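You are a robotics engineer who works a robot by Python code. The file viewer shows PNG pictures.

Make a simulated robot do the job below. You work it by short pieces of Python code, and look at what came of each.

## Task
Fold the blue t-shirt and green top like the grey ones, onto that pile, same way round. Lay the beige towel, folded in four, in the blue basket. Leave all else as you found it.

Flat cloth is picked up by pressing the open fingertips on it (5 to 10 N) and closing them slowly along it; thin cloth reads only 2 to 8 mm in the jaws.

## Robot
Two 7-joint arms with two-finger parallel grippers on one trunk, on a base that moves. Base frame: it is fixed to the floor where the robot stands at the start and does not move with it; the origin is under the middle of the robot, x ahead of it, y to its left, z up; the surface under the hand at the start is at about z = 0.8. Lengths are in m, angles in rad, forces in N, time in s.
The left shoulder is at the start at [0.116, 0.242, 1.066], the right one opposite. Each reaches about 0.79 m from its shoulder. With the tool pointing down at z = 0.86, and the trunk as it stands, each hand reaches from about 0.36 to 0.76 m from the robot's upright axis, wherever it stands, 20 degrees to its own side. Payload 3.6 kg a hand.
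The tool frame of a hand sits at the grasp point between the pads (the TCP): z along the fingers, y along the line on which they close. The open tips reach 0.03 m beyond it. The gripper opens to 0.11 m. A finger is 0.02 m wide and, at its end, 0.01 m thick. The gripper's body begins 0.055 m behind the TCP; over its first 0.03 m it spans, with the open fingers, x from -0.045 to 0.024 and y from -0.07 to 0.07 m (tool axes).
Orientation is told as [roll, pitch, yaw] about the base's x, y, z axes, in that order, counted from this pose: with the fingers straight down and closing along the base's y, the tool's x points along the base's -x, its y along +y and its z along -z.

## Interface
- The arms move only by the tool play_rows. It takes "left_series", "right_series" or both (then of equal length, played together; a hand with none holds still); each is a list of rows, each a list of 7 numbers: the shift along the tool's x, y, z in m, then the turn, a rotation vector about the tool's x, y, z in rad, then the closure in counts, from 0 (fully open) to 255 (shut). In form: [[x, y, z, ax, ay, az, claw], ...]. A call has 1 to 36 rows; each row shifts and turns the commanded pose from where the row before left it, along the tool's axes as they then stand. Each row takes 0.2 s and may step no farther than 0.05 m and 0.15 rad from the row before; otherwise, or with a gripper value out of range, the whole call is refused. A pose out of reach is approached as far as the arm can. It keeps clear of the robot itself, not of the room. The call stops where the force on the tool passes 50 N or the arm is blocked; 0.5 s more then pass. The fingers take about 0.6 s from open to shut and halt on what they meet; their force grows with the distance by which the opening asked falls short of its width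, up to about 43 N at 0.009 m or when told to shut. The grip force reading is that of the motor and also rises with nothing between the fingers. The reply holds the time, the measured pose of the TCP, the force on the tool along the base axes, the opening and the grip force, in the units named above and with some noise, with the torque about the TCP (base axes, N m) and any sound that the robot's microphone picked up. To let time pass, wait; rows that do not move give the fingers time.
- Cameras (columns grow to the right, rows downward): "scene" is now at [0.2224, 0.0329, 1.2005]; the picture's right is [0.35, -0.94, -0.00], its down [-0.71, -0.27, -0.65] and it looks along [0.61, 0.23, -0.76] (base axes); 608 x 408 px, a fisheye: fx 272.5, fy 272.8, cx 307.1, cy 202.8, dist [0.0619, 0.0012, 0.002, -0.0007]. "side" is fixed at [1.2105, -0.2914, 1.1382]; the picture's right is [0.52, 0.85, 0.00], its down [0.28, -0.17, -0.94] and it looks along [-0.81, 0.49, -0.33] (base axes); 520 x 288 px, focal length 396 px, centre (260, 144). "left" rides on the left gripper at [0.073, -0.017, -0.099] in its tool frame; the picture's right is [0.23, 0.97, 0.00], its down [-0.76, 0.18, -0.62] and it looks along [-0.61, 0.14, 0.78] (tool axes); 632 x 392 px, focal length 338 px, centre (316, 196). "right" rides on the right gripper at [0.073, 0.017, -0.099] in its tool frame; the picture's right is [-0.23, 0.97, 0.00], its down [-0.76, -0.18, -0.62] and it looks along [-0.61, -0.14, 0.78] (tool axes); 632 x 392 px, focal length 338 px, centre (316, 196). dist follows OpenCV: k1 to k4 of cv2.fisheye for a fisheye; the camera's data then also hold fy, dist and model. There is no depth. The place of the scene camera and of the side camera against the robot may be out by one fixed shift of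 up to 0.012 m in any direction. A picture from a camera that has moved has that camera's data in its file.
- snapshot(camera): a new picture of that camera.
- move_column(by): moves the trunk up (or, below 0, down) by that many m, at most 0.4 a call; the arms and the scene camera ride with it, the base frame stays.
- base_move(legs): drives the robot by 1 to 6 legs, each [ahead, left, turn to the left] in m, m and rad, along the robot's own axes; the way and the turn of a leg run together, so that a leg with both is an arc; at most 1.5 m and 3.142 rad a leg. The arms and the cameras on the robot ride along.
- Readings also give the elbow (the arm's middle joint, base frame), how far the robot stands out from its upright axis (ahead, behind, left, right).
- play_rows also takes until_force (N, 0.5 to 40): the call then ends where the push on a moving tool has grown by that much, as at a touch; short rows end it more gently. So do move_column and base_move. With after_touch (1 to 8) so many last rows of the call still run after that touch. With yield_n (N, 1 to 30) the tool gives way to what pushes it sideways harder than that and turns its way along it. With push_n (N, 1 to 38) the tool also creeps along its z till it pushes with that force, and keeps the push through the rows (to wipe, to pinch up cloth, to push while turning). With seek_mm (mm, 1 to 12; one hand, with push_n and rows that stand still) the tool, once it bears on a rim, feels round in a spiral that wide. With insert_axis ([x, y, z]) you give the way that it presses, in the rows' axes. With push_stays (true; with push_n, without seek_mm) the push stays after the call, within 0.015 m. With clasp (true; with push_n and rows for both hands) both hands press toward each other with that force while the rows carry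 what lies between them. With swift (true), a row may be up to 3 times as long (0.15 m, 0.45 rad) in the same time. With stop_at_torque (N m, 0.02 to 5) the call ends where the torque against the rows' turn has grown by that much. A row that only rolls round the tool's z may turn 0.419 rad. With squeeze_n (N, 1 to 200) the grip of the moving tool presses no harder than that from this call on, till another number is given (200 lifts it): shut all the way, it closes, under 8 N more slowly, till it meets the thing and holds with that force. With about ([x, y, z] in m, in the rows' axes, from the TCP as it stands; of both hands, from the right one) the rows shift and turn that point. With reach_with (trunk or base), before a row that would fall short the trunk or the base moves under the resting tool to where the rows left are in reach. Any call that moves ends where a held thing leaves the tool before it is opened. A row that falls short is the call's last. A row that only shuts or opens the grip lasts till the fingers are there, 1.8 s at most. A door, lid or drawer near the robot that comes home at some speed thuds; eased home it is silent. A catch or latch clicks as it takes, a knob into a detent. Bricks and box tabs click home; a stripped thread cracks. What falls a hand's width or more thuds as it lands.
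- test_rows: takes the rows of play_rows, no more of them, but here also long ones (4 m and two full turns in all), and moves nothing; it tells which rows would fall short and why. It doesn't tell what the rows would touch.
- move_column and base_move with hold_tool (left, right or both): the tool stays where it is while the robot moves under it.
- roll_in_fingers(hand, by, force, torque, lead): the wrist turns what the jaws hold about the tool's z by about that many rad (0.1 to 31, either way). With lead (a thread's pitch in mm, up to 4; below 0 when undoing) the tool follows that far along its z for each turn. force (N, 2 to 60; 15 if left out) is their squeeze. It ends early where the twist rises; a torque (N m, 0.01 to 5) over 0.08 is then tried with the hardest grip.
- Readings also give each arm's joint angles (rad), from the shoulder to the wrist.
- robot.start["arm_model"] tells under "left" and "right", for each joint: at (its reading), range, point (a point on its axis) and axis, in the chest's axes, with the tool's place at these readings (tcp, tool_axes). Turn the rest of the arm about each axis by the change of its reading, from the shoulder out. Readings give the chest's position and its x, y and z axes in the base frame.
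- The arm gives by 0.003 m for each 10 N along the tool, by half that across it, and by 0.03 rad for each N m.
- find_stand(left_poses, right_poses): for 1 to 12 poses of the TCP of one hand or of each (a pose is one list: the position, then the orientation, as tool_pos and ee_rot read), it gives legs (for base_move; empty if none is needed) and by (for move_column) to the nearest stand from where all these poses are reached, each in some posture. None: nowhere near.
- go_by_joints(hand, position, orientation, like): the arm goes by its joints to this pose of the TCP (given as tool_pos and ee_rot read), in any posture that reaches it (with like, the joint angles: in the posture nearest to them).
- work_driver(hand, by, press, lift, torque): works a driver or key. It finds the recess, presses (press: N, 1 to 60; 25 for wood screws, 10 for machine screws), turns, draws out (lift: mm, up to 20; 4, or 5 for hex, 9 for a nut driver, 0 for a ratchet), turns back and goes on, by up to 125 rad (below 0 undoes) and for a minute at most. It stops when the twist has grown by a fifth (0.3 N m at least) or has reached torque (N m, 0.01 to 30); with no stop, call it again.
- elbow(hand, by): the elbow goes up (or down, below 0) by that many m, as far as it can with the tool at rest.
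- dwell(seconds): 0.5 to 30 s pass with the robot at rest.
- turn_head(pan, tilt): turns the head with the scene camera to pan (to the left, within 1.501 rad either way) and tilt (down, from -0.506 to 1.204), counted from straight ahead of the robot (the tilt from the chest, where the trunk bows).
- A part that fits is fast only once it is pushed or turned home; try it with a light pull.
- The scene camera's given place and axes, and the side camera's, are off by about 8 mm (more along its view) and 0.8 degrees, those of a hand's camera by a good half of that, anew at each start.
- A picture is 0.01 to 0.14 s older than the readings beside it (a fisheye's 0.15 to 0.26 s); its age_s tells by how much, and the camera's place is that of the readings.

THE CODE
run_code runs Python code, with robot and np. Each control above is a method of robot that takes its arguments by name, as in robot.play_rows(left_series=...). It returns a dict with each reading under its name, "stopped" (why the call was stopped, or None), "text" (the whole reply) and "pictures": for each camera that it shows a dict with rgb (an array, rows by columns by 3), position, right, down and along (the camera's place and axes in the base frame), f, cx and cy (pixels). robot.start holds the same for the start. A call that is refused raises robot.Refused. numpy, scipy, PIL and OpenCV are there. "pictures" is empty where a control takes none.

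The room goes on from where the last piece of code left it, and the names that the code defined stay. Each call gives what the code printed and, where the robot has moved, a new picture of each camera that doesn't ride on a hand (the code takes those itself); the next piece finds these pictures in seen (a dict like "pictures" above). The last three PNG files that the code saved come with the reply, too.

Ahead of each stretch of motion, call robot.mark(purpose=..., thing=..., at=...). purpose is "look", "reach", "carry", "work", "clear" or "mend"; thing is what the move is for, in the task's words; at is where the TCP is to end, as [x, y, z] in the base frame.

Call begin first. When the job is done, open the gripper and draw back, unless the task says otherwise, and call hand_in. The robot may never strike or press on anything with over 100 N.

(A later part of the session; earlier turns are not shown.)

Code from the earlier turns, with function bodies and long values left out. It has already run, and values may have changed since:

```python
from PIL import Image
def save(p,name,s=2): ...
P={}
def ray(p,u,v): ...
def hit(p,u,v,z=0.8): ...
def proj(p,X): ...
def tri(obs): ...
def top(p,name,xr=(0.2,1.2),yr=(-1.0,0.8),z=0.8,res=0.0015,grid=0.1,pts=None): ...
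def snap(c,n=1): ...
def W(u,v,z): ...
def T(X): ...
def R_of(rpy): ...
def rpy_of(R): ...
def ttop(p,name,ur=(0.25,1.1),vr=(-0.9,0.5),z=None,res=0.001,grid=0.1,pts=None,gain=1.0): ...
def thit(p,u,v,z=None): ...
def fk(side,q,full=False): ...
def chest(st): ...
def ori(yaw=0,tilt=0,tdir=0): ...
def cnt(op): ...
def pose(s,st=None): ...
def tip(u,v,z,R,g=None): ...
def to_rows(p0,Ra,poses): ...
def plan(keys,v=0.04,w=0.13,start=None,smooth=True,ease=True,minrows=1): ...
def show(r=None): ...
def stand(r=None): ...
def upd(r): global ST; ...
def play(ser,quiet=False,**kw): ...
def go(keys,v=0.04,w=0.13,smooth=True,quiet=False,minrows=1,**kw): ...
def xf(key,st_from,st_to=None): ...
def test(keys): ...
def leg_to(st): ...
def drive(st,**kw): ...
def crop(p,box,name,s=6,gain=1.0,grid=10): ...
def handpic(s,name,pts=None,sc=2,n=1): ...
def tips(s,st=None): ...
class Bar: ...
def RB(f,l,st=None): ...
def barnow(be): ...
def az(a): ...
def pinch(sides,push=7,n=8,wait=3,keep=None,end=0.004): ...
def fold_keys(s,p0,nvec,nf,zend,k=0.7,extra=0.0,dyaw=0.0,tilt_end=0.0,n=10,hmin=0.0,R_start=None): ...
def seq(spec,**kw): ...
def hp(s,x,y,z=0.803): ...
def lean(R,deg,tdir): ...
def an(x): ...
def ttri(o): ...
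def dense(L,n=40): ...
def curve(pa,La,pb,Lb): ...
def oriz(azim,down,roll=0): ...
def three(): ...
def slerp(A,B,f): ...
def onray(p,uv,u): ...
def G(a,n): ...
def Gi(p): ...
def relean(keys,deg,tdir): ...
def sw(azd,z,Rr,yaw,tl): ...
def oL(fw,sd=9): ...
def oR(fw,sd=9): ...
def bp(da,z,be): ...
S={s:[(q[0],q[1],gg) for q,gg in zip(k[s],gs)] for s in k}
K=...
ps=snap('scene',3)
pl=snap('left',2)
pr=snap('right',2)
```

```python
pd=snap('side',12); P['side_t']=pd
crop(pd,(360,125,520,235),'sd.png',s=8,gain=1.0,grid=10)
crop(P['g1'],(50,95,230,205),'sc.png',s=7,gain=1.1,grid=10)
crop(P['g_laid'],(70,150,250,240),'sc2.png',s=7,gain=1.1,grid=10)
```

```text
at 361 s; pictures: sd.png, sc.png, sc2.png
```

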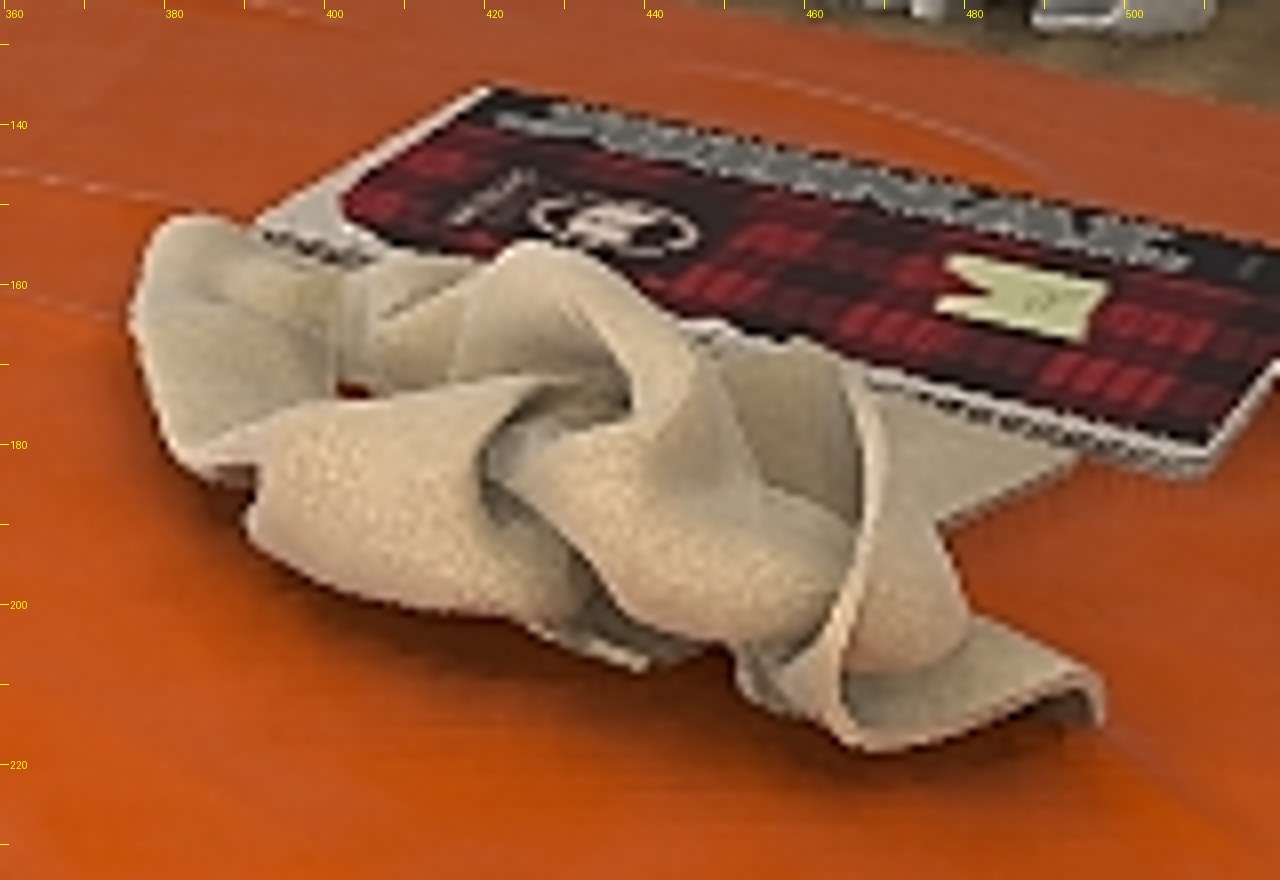

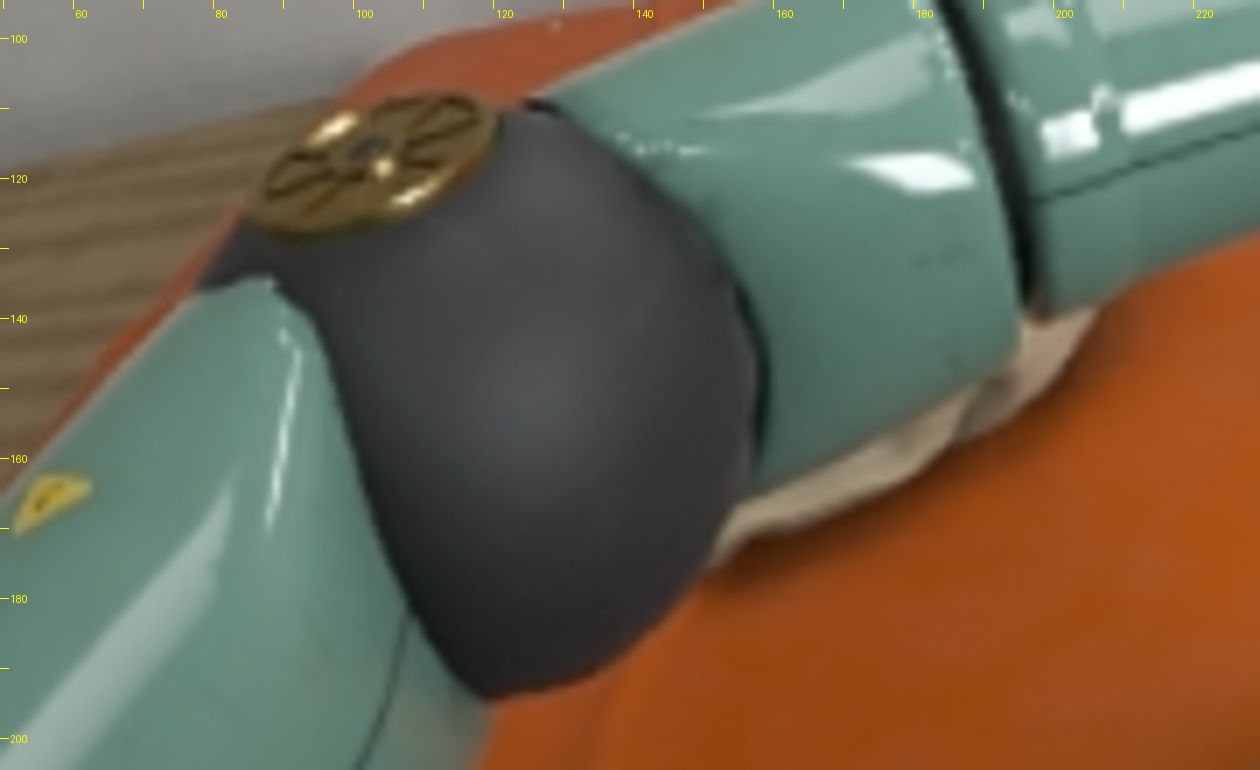

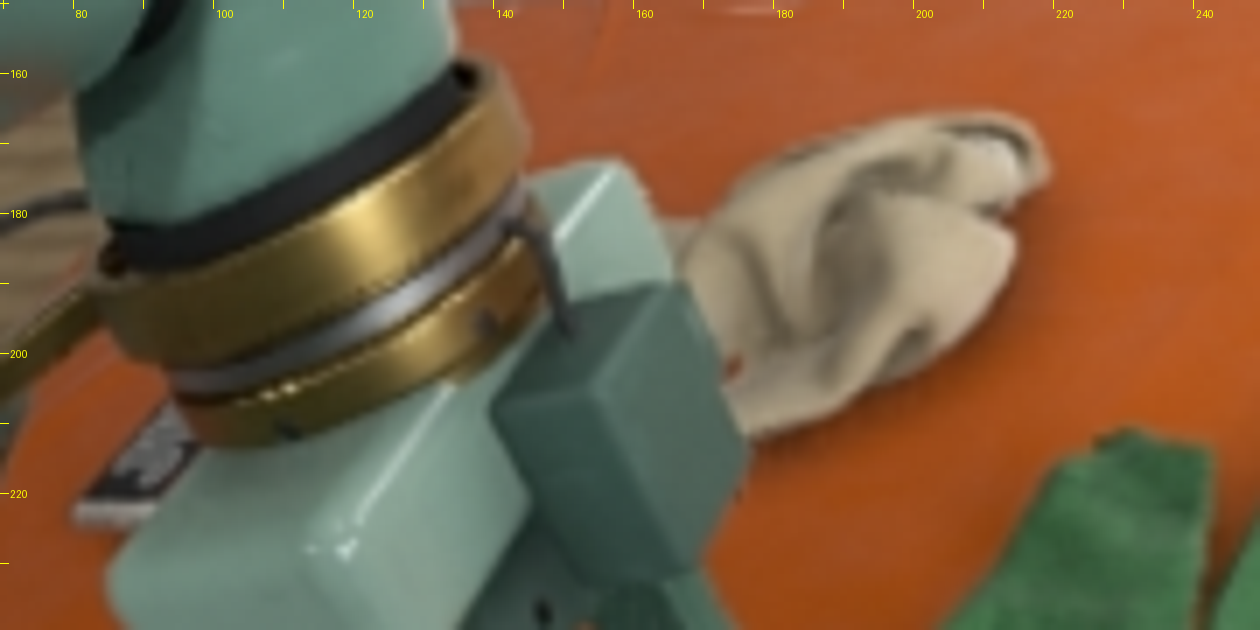

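```python
S5=np.array([0.085,0.07,0.0])
robot.mark(purpose='reach',thing='beige towel',at=[float(x) for x in W(0.70,0.22,0.85)])
r=drive(S5)
upd(robot.turn_head(pan=0.12,tilt=0.72))
ps=snap('scene',6); P['tw0']=ps; save(ps,'sc.png')
q=proj(ps,W(0.86,0.16,0.82)); print(q)
crop(ps,(int(q[0])-70,int(q[1])-50,int(q[0])+70,int(q[1])+60),'cr.png',s=8,gain=1.1)
ttop(ps,'tt.png',ur=(0.6,1.15),vr=(-0.1,0.5),res=0.0006,z=0.81,grid=0.05)
```

```text
t 365.7 stopped: None base [ 0.089  0.055 -0.134]
  left tcp [0.579  0.2162 1.0291] tipz 0.9992 zdir [ 0.05 -0.08 -1.  ] yaw -53 F [0.1 0.1 0.2] open 0.0237 grip 0.0 q [ 2.3   0.74 -1.62  1.9   2.59 -1.96  0.91]
  right tcp [ 0.5932 -0.1195  1.0296] tipz 0.9997 zdir [ 0.01  0.09 -1.  ] yaw 132 F [ 0.1 -0.1  0.3] open 0.0238 grip 0.1 q [ 2.23  0.73 -1.57  1.8  -1.89  2.06  1.24]
[294.5411 176.8893]
at 367 s; pictures: scene, side, sc.png, cr.png, tt.png
```

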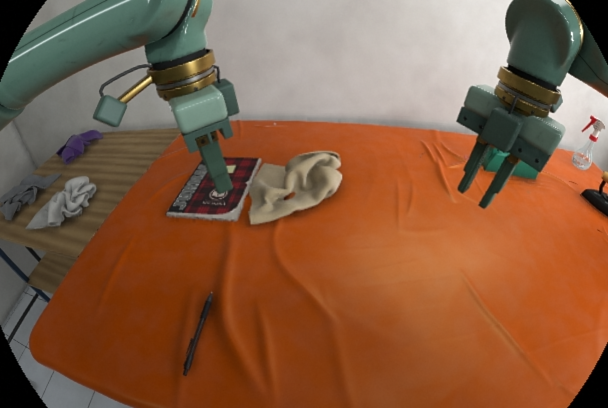

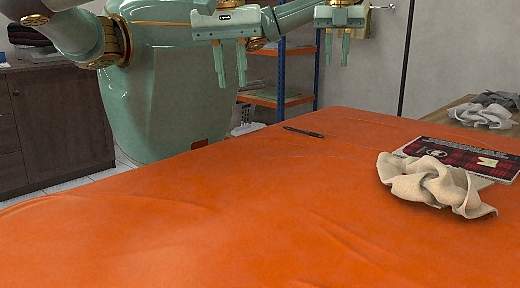

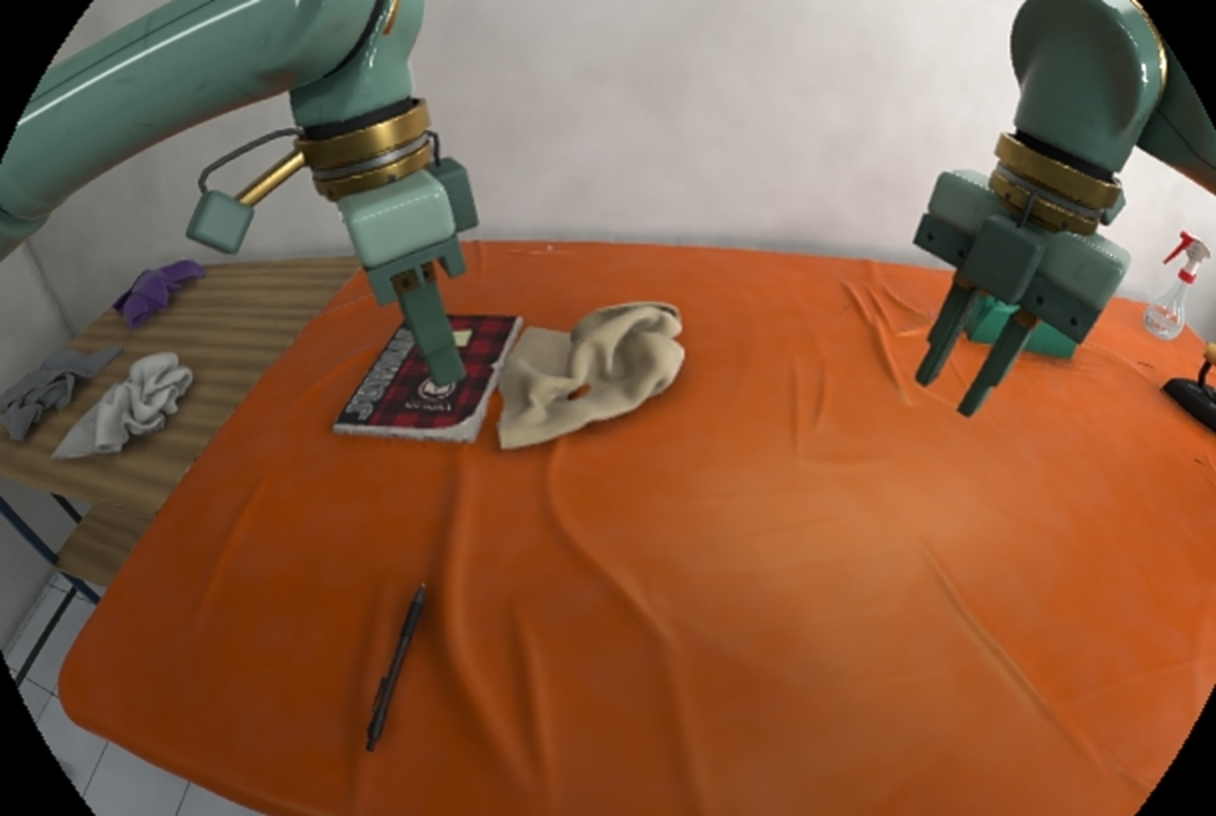

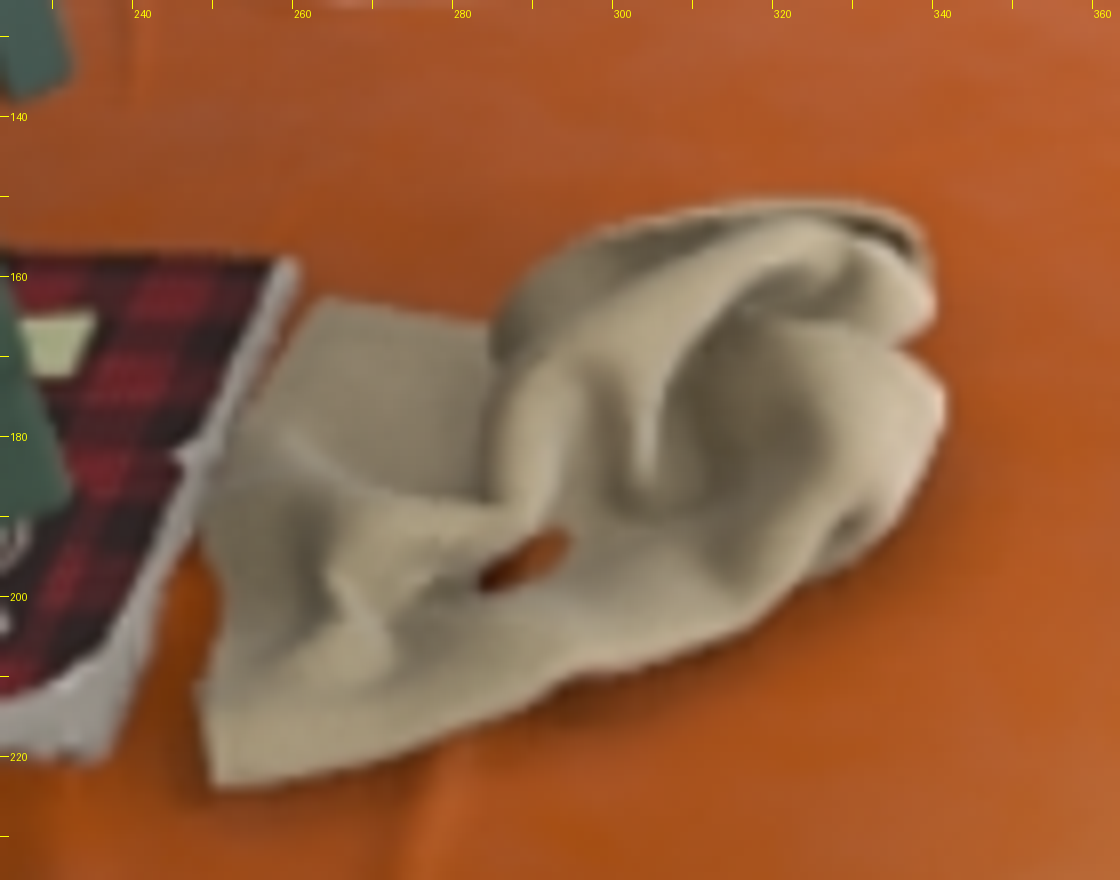

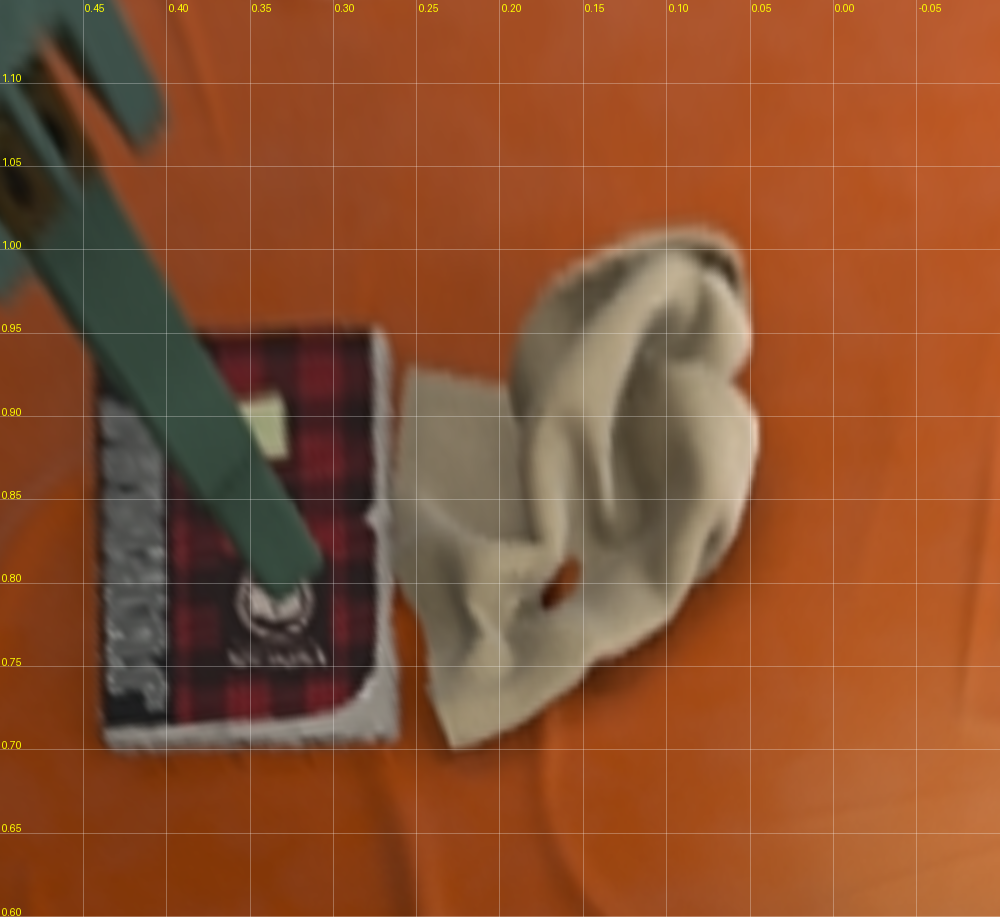

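```python
q,e=ttri([(ps,250,224),(pd,376,166)]); print('A?',q.round(3),e.round(4))
q,e=ttri([(ps,250,224),(pd,382,152)]); print('A?',q.round(3),e.round(4))
q,e=ttri([(ps,263.5,162.5),(pd,494,181)]); print('B',q.round(3),e.round(4))
g=cnt(0.042)
K={'right':[tip(0.66,0.05,0.95,ori(-195,12,20),g),tip(0.705,0.212,0.872,ori(-168,20,12),g)],
   'left':[tip(0.55,0.32,0.99,ori(-75,5,-60),g),tip(0.53,0.38,0.97,ori(-100,5,-60),g)]}
r=test({'right':K['right']+[tip(0.715,0.214,0.80,ori(-168,20,12),g)],'left':K['left']+K['left'][-1:]})
if 'every' in r['text']:
    robot.mark(purpose='reach',thing='beige towel',at=[float(x) for x in K['right'][-1][0]])
    go(K,v=0.04,w=0.14)
    handpic('right','hr.png',[(0.70,0.228,0.81),(0.715,0.214,0.803)],n=2)
    p=snap('side',3); crop(p,(300,60,520,235),'sd.png',s=5)
```

```text
A? [0.704 0.228 0.794] [0.0101 0.0101]
A? [0.701 0.232 0.817] [0.0056 0.0056]
B [0.932 0.258 0.811] [0.0019 0.0019]
every row is in reach
t 369.5 stopped: None base [ 0.089  0.055 -0.134]
  left tcp [0.5288 0.3821 0.9996] tipz 0.9697 zdir [ 0.05 -0.08 -1.  ] yaw -100 F [0.2 0.1 0.2] open 0.0426 grip 0.0 q [ 2.12  1.28 -1.44  2.1   2.65 -2.22 -0.08]
  right tcp [0.6947 0.2093 0.8999] tipz 0.8716 zdir [ 0.33  0.07 -0.94] yaw -168 F [0.8 0.3 0.3] open 0.0428 grip 0.0 q [ 1.97 -0.34 -1.73  0.84 -2.09  1.55  0.54]
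  > left joints allow a turn about the tool's z of: [3.142, -3.316]
  > right joints allow a turn about the tool's z of: [2.618, -3.491]
at 369 s; pictures: scene, side, hr.png, sd.png
```

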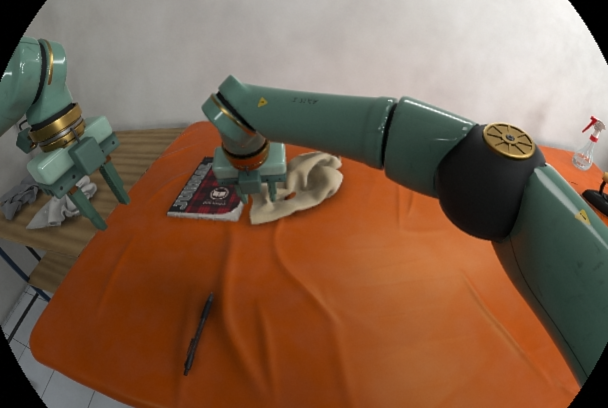

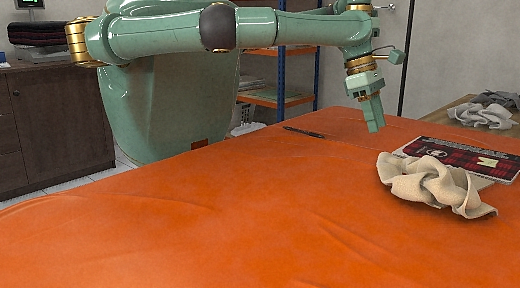

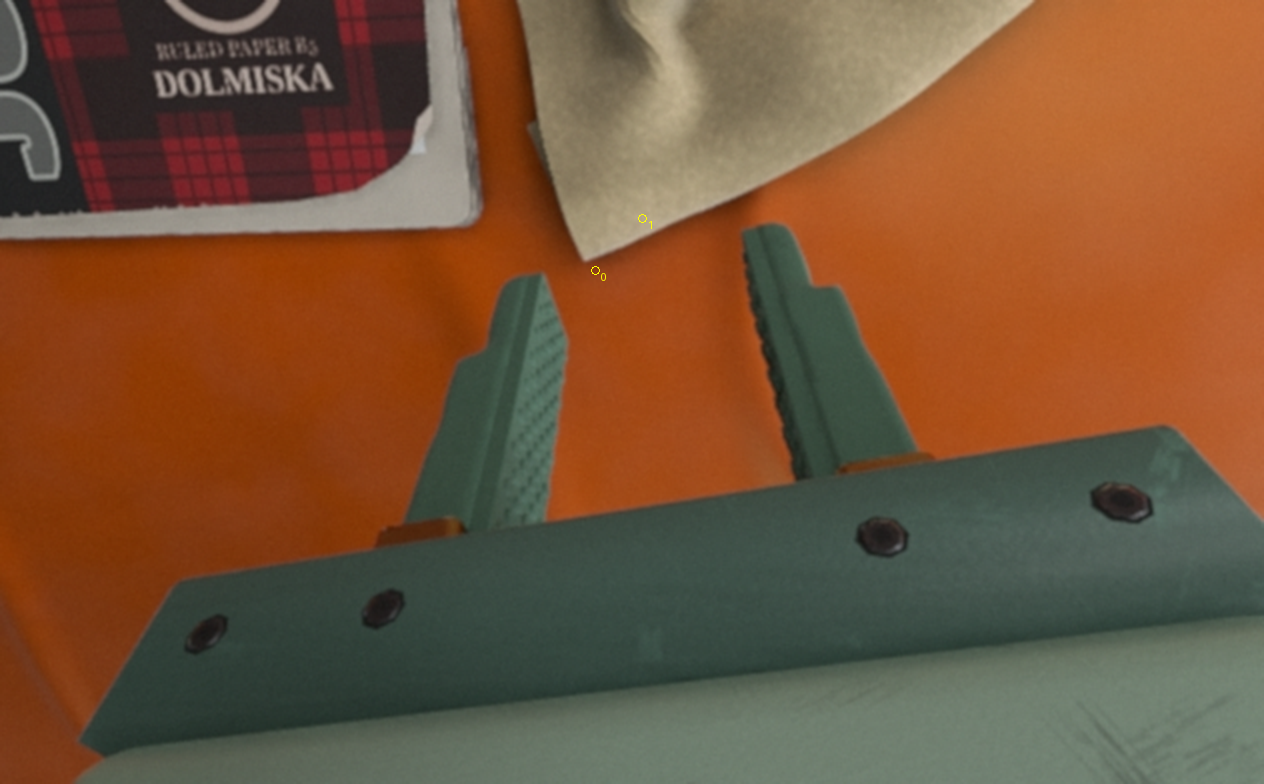

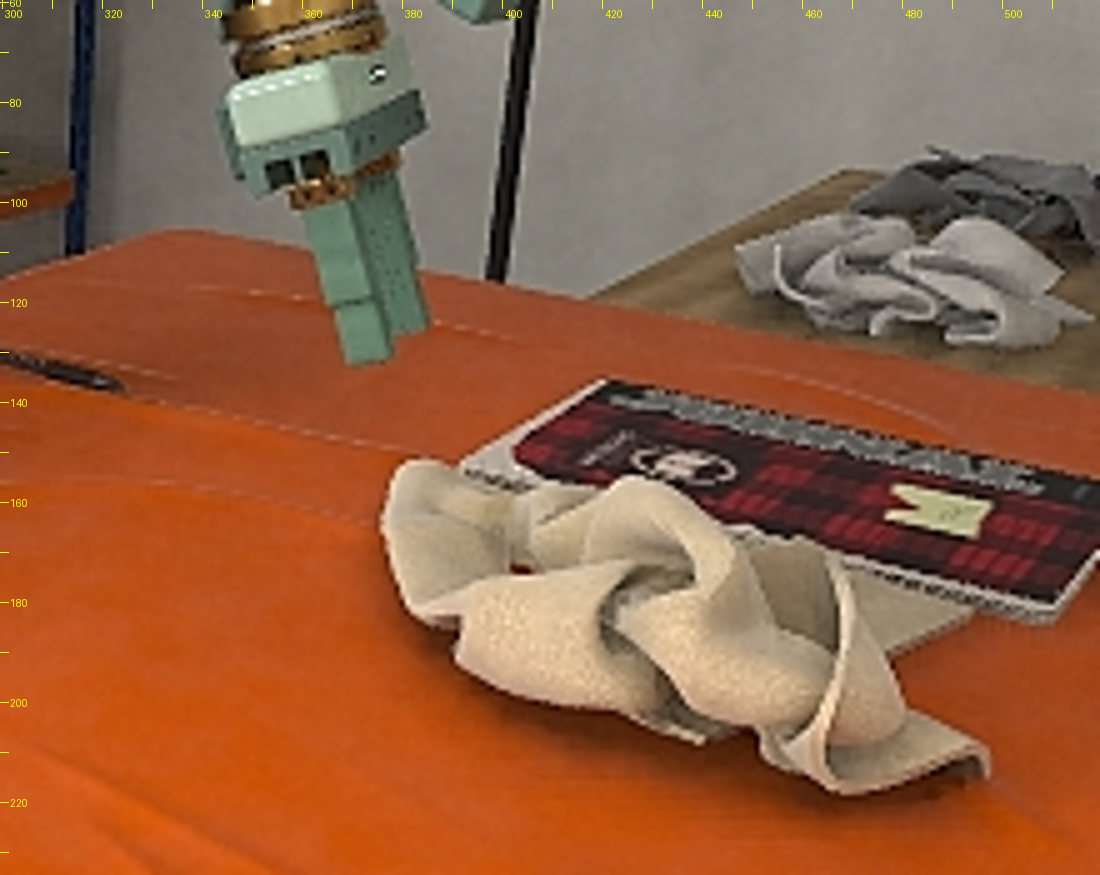

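```python
pr=P['right']
q,e=ttri([(pr,585/2,261/2),(ps,250,224),(pd,382,152)]); print('A',q.round(3),e.round(4))
for z in (0.805,0.818):
    print(z,[hp('right',x,y,z).round(3)[:2] for x,y in ((585,261),(555,190),(535,110),(518,3),(700,213),(850,140),(1030,3))])
print('mag',[hp('right',x,y,0.805).round(3)[:2] for x,y in ((482,215),(470,100),(460,3))])
```

```text
A [0.702 0.231 0.816] [0.0017 0.0058 0.0057]
0.805 [array([0.702, 0.232]), array([0.724, 0.24 ]), array([0.746, 0.245]), array([0.774, 0.249]), array([0.717, 0.196]), array([0.737, 0.154]), array([0.771, 0.11 ])]
0.818 [array([0.704, 0.23 ]), array([0.724, 0.238]), array([0.745, 0.243]), array([0.772, 0.246]), array([0.718, 0.196]), array([0.737, 0.156]), array([0.769, 0.115])]
mag [array([0.716, 0.264]), array([0.749, 0.265]), array([0.774, 0.265])]
at 369 s; pictures: none, as the robot has not moved
```

```python
Rr=ori(-163,19,17); g=cnt(0.042)
K={'right':[tip(0.716,0.2205,0.835,Rr,g),tip(0.7215,0.222,0.807,Rr,g)]}
r=test(K)
if 'every' in r['text']:
    robot.mark(purpose='reach',thing='beige towel',at=[float(x) for x in K['right'][-1][0]])
    go(K,v=0.022,w=0.1)
    handpic('right','hr.png')
```

```text
right hand would fall short: row 2 (row 2: joint 2 at its end (1 is at the shoulder); short by 0.009 m and 0.0 rad; the last pose is in reach with the trunk moved by -0.1 m; with reach_with the robot looks for a place from which the rows are in reach)
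at 369 s; pictures: scene, side
```

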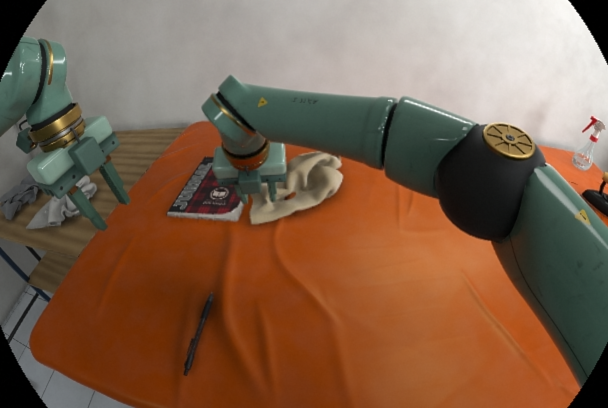

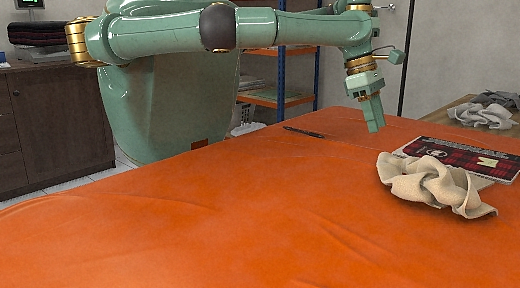

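```python
for yaw,tl,td in ((-163,24,17),(-159,23,21),(-159,27,21)):
    Rr=ori(yaw,tl,td)
    K={'right':[tip(0.714,0.2195,0.835,Rr,g),tip(0.7205,0.2215,0.807,Rr,g)]}
    print(yaw,tl,td); r=test({'right':K['right']+[tip(0.724,0.223,0.797,Rr,g)]})
```

```text
-163 24 17
every row is in reach
-159 23 21
every row is in reach
-159 27 21
every row is in reach
at 369 s; pictures: scene, side
```

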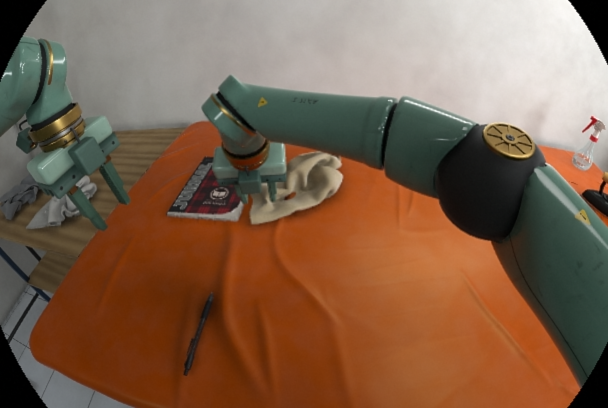

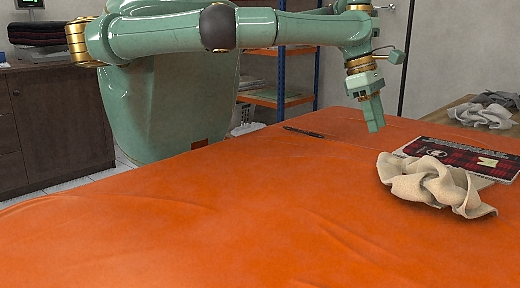

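```python
Rr=ori(-161,24,19)
K={'right':[tip(0.716,0.2195,0.835,Rr,g),tip(0.7235,0.222,0.809,Rr,g)]}
r=test({'right':K['right']+[tip(0.727,0.223,0.799,Rr,g)]})
if 'every' in r['text']:
    robot.mark(purpose='reach',thing='beige towel',at=[float(x) for x in K['right'][-1][0]])
    go(K,v=0.022,w=0.1)
    handpic('right','hr.png')
```

```text
every row is in reach
t 371.3 stopped: None base [ 0.089  0.055 -0.134]
  left tcp [0.5288 0.3822 0.9996] tipz 0.9697 zdir [ 0.05 -0.08 -1.  ] yaw -100 F [0.2 0.3 0.2] open 0.0426 grip 0.0 q [ 2.12  1.28 -1.44  2.1   2.65 -2.22 -0.08]
  right tcp [0.7127 0.2188 0.8364] tipz 0.8090 zdir [ 0.39  0.13 -0.91] yaw -161 F [ 0.2  1.2 -0.4] open 0.0419 grip 0.1 q [ 1.83 -0.36 -1.78  0.78 -2.15  1.34  0.51]
  > right joints allow a turn about the tool's z of: [2.618, -3.491]
at 371 s; pictures: scene, side, hr.png
```

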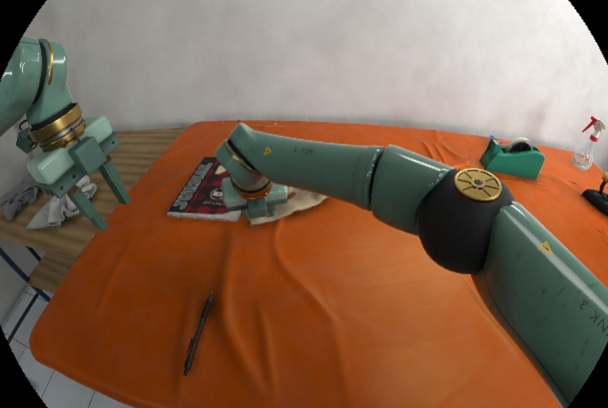

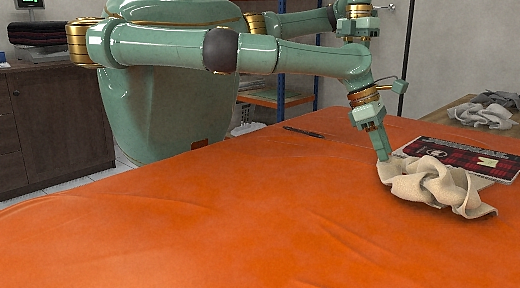

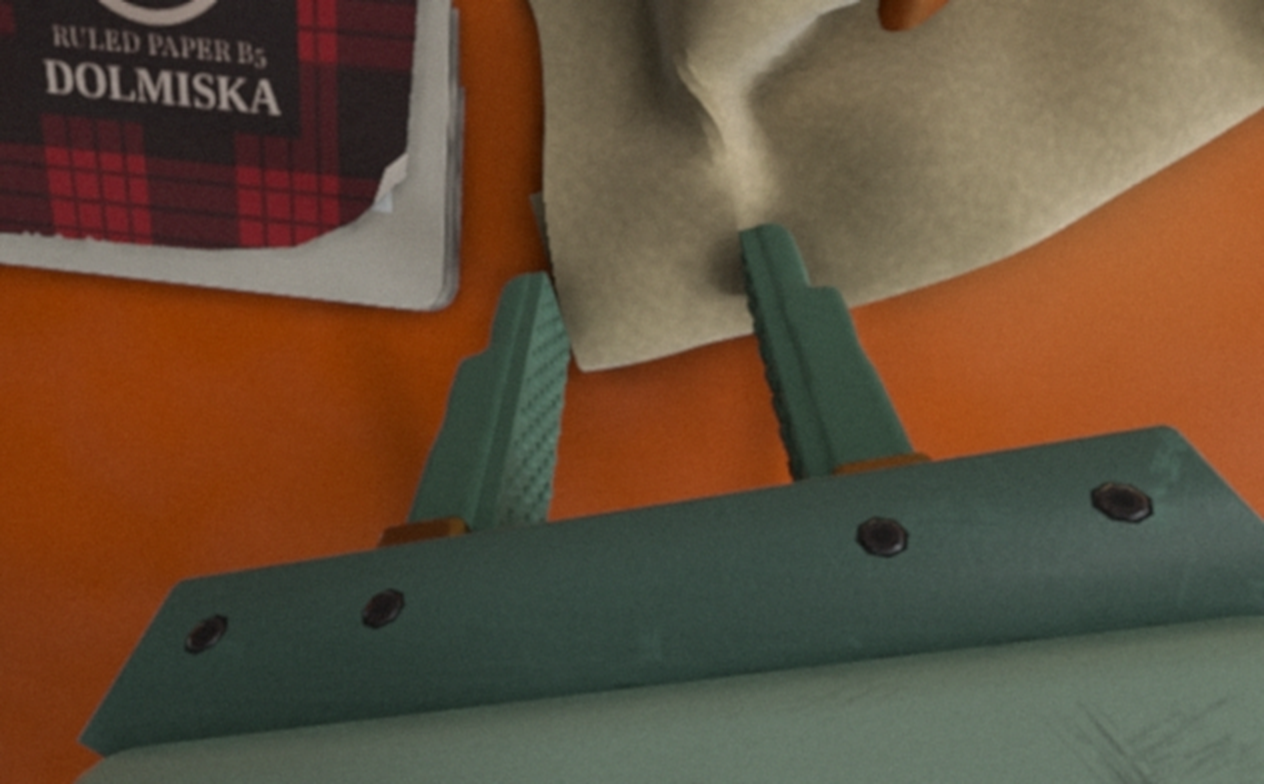

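```python
r=pinch(['right'],keep={'right':1},wait=4)
handpic('right','hr.png'); print(tips('right'))
```

```text
t 374.1 stopped: None base [ 0.089  0.055 -0.134]
  left tcp [0.5282 0.3824 1.0001] tipz 0.9702 zdir [ 0.05 -0.08 -1.  ] yaw -100 F [0.4 0.  0.1] open 0.0426 grip 0.1 q [ 2.12  1.28 -1.44  2.1   2.65 -2.22 -0.08]
  right tcp [0.7213 0.204  0.8304] tipz 0.8031 zdir [ 0.39  0.14 -0.91] yaw -161 F [-1.5  4.8  8. ] open 0.0081 grip 13.2 q [ 1.82 -0.3  -1.78  0.82 -2.16  1.31  0.52]
  > right joints allow a turn about the tool's z of: [2.618, -3.491]
[0.7331 0.2081 0.8031]
at 374 s; pictures: scene, side, hr.png
```

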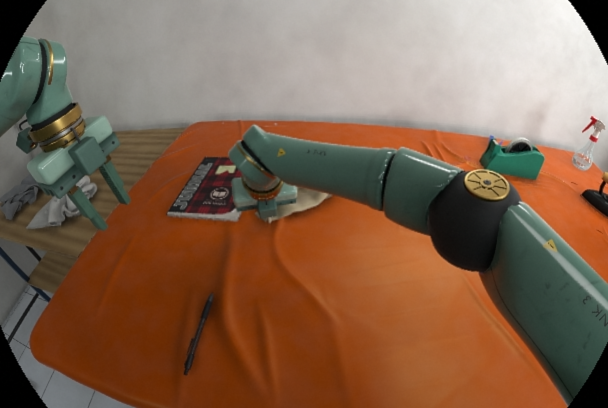

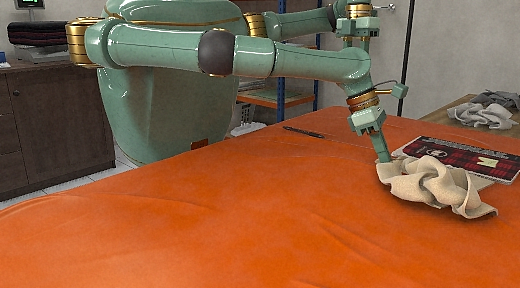

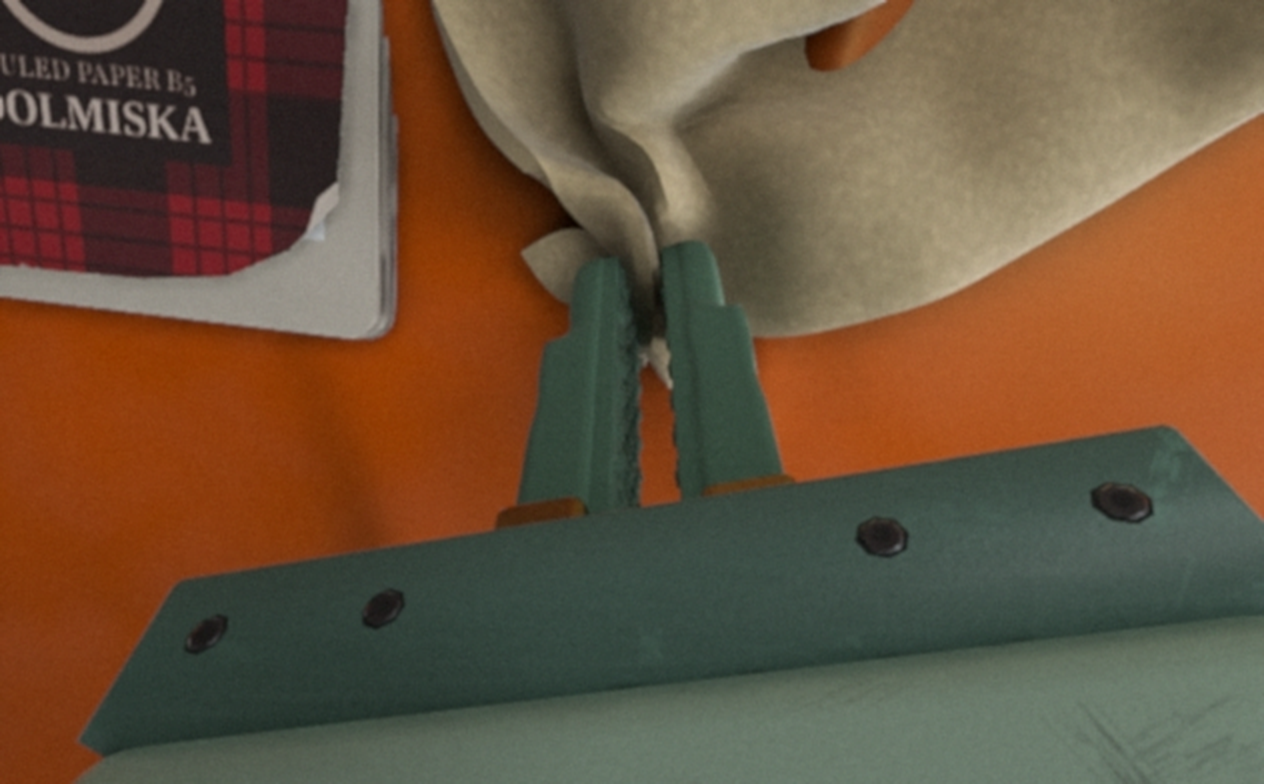

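```python
K={'right':[tip(0.722,0.195,0.828,ori(-160,24,19)),tip(0.66,0.08,0.838,ori(-148,18,25)),tip(0.59,-0.04,0.835,ori(-135,12,30)),tip(0.535,-0.135,0.828,ori(-125,10,30))]}
r=test(K)
if 'every' in r['text']:
    robot.mark(purpose='work',thing='beige towel',at=[float(x) for x in K['right'][-1][0]])
    go(K,v=0.025,w=0.1)
    ps=snap('scene',4); save(ps,'sc.png')
    ttop(ps,'tt.png',ur=(0.45,1.05),vr=(-0.3,0.45),res=0.0007,z=0.806,grid=0.05)
    p=snap('side',3); save(p,'sd.png')
```

```text
every row is in reach
t 378.1 stopped: None base [ 0.089  0.055 -0.134]
  left tcp [0.5287 0.3826 1.    ] tipz 0.9701 zdir [ 0.05 -0.08 -1.  ] yaw -100 F [0.2 0.  0.1] open 0.0426 grip 0.0 q [ 2.12  1.28 -1.44  2.1   2.65 -2.22 -0.08]
  right tcp [ 0.5297 -0.1388  0.8568] tipz 0.8272 zdir [ 0.14  0.08 -0.99] yaw -126 F [0.5 0.8 0.2] open 0.007 grip 8.2 q [ 2.14  0.93 -1.97  2.31 -2.1   1.45  0.  ]
  > right joints allow a turn about the tool's z of: [3.665, -3.142]
at 378 s; pictures: scene, side, sc.png, tt.png, sd.png
```

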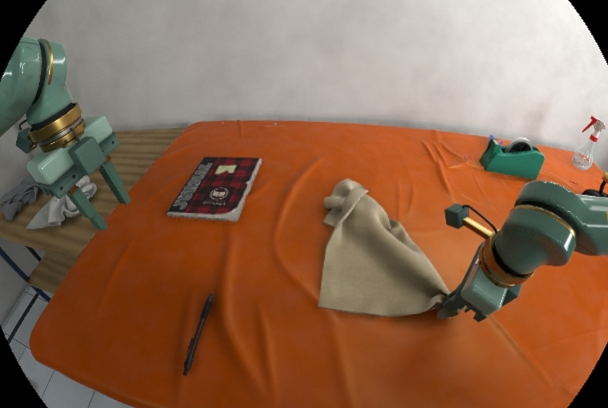

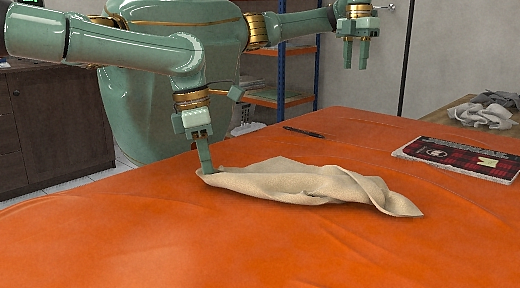

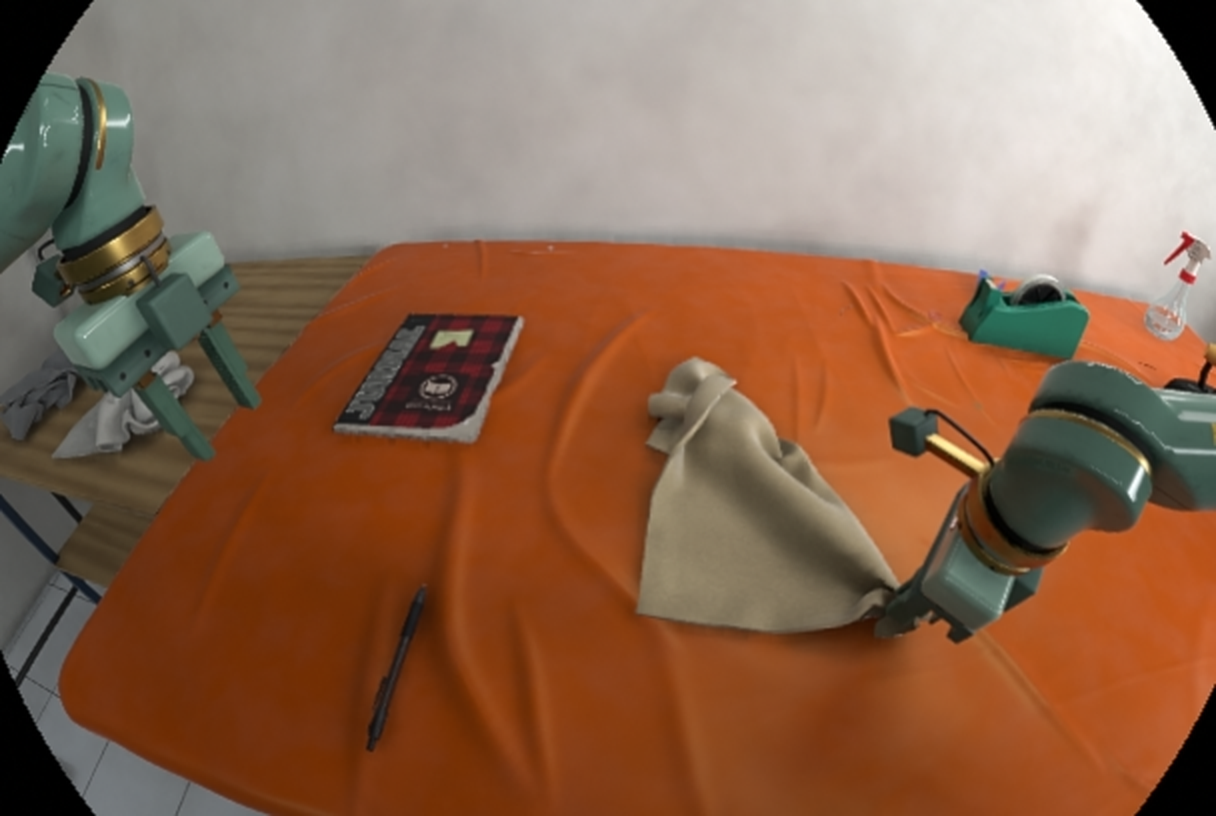

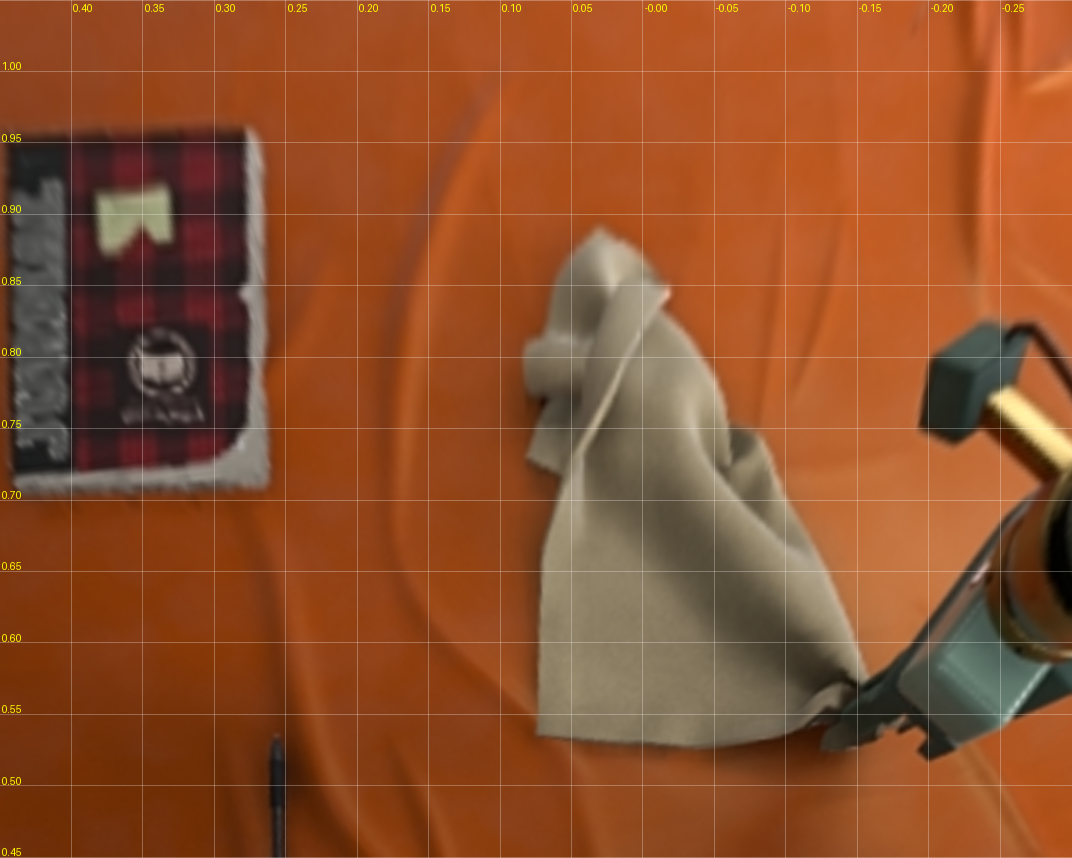

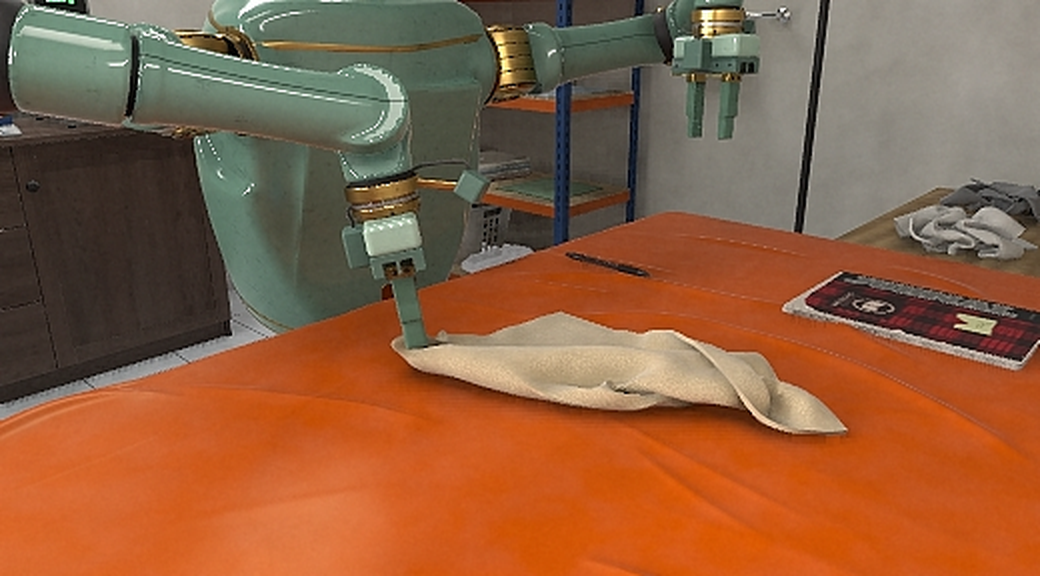

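```python
g=cnt(0.04)
K={'left':[tip(0.54,0.2,0.92,ori(-94,4,-90),g),tip(0.548,0.056,0.862,ori(-90,0,0),g)]}
r=test(K)
if 'every' in r['text']:
    robot.mark(purpose='reach',thing='beige towel',at=[float(x) for x in K['left'][-1][0]])
    go(K,v=0.04,w=0.14)
    handpic('left','hl.png',[(0.535,0.072,0.803)],n=2); handpic('right','hr.png',n=2)
    ps=snap('scene',4); crop(ps,(390,260,500,350),'sc.png',s=9,gain=1.4)
```

```text
every row is in reach
t 380.7 stopped: None base [ 0.089  0.055 -0.134]
  left tcp [0.546  0.0554 0.8908] tipz 0.8608 zdir [-0.  0. -1.] yaw -90 F [0.3 0.2 0.2] open 0.0396 grip 0.0 q [ 1.96  0.24 -1.63  1.82  2.25 -1.83  0.57]
  right tcp [ 0.5294 -0.1386  0.8563] tipz 0.8267 zdir [ 0.14  0.08 -0.99] yaw -126 F [0.3 0.5 0.1] open 0.007 grip 8.6 q [ 2.14  0.93 -1.97  2.31 -2.1   1.45  0.01]
  > left joints allow a turn about the tool's z of: [4.189, -3.316]
at 381 s; pictures: scene, side, hl.png, hr.png, sc.png
```

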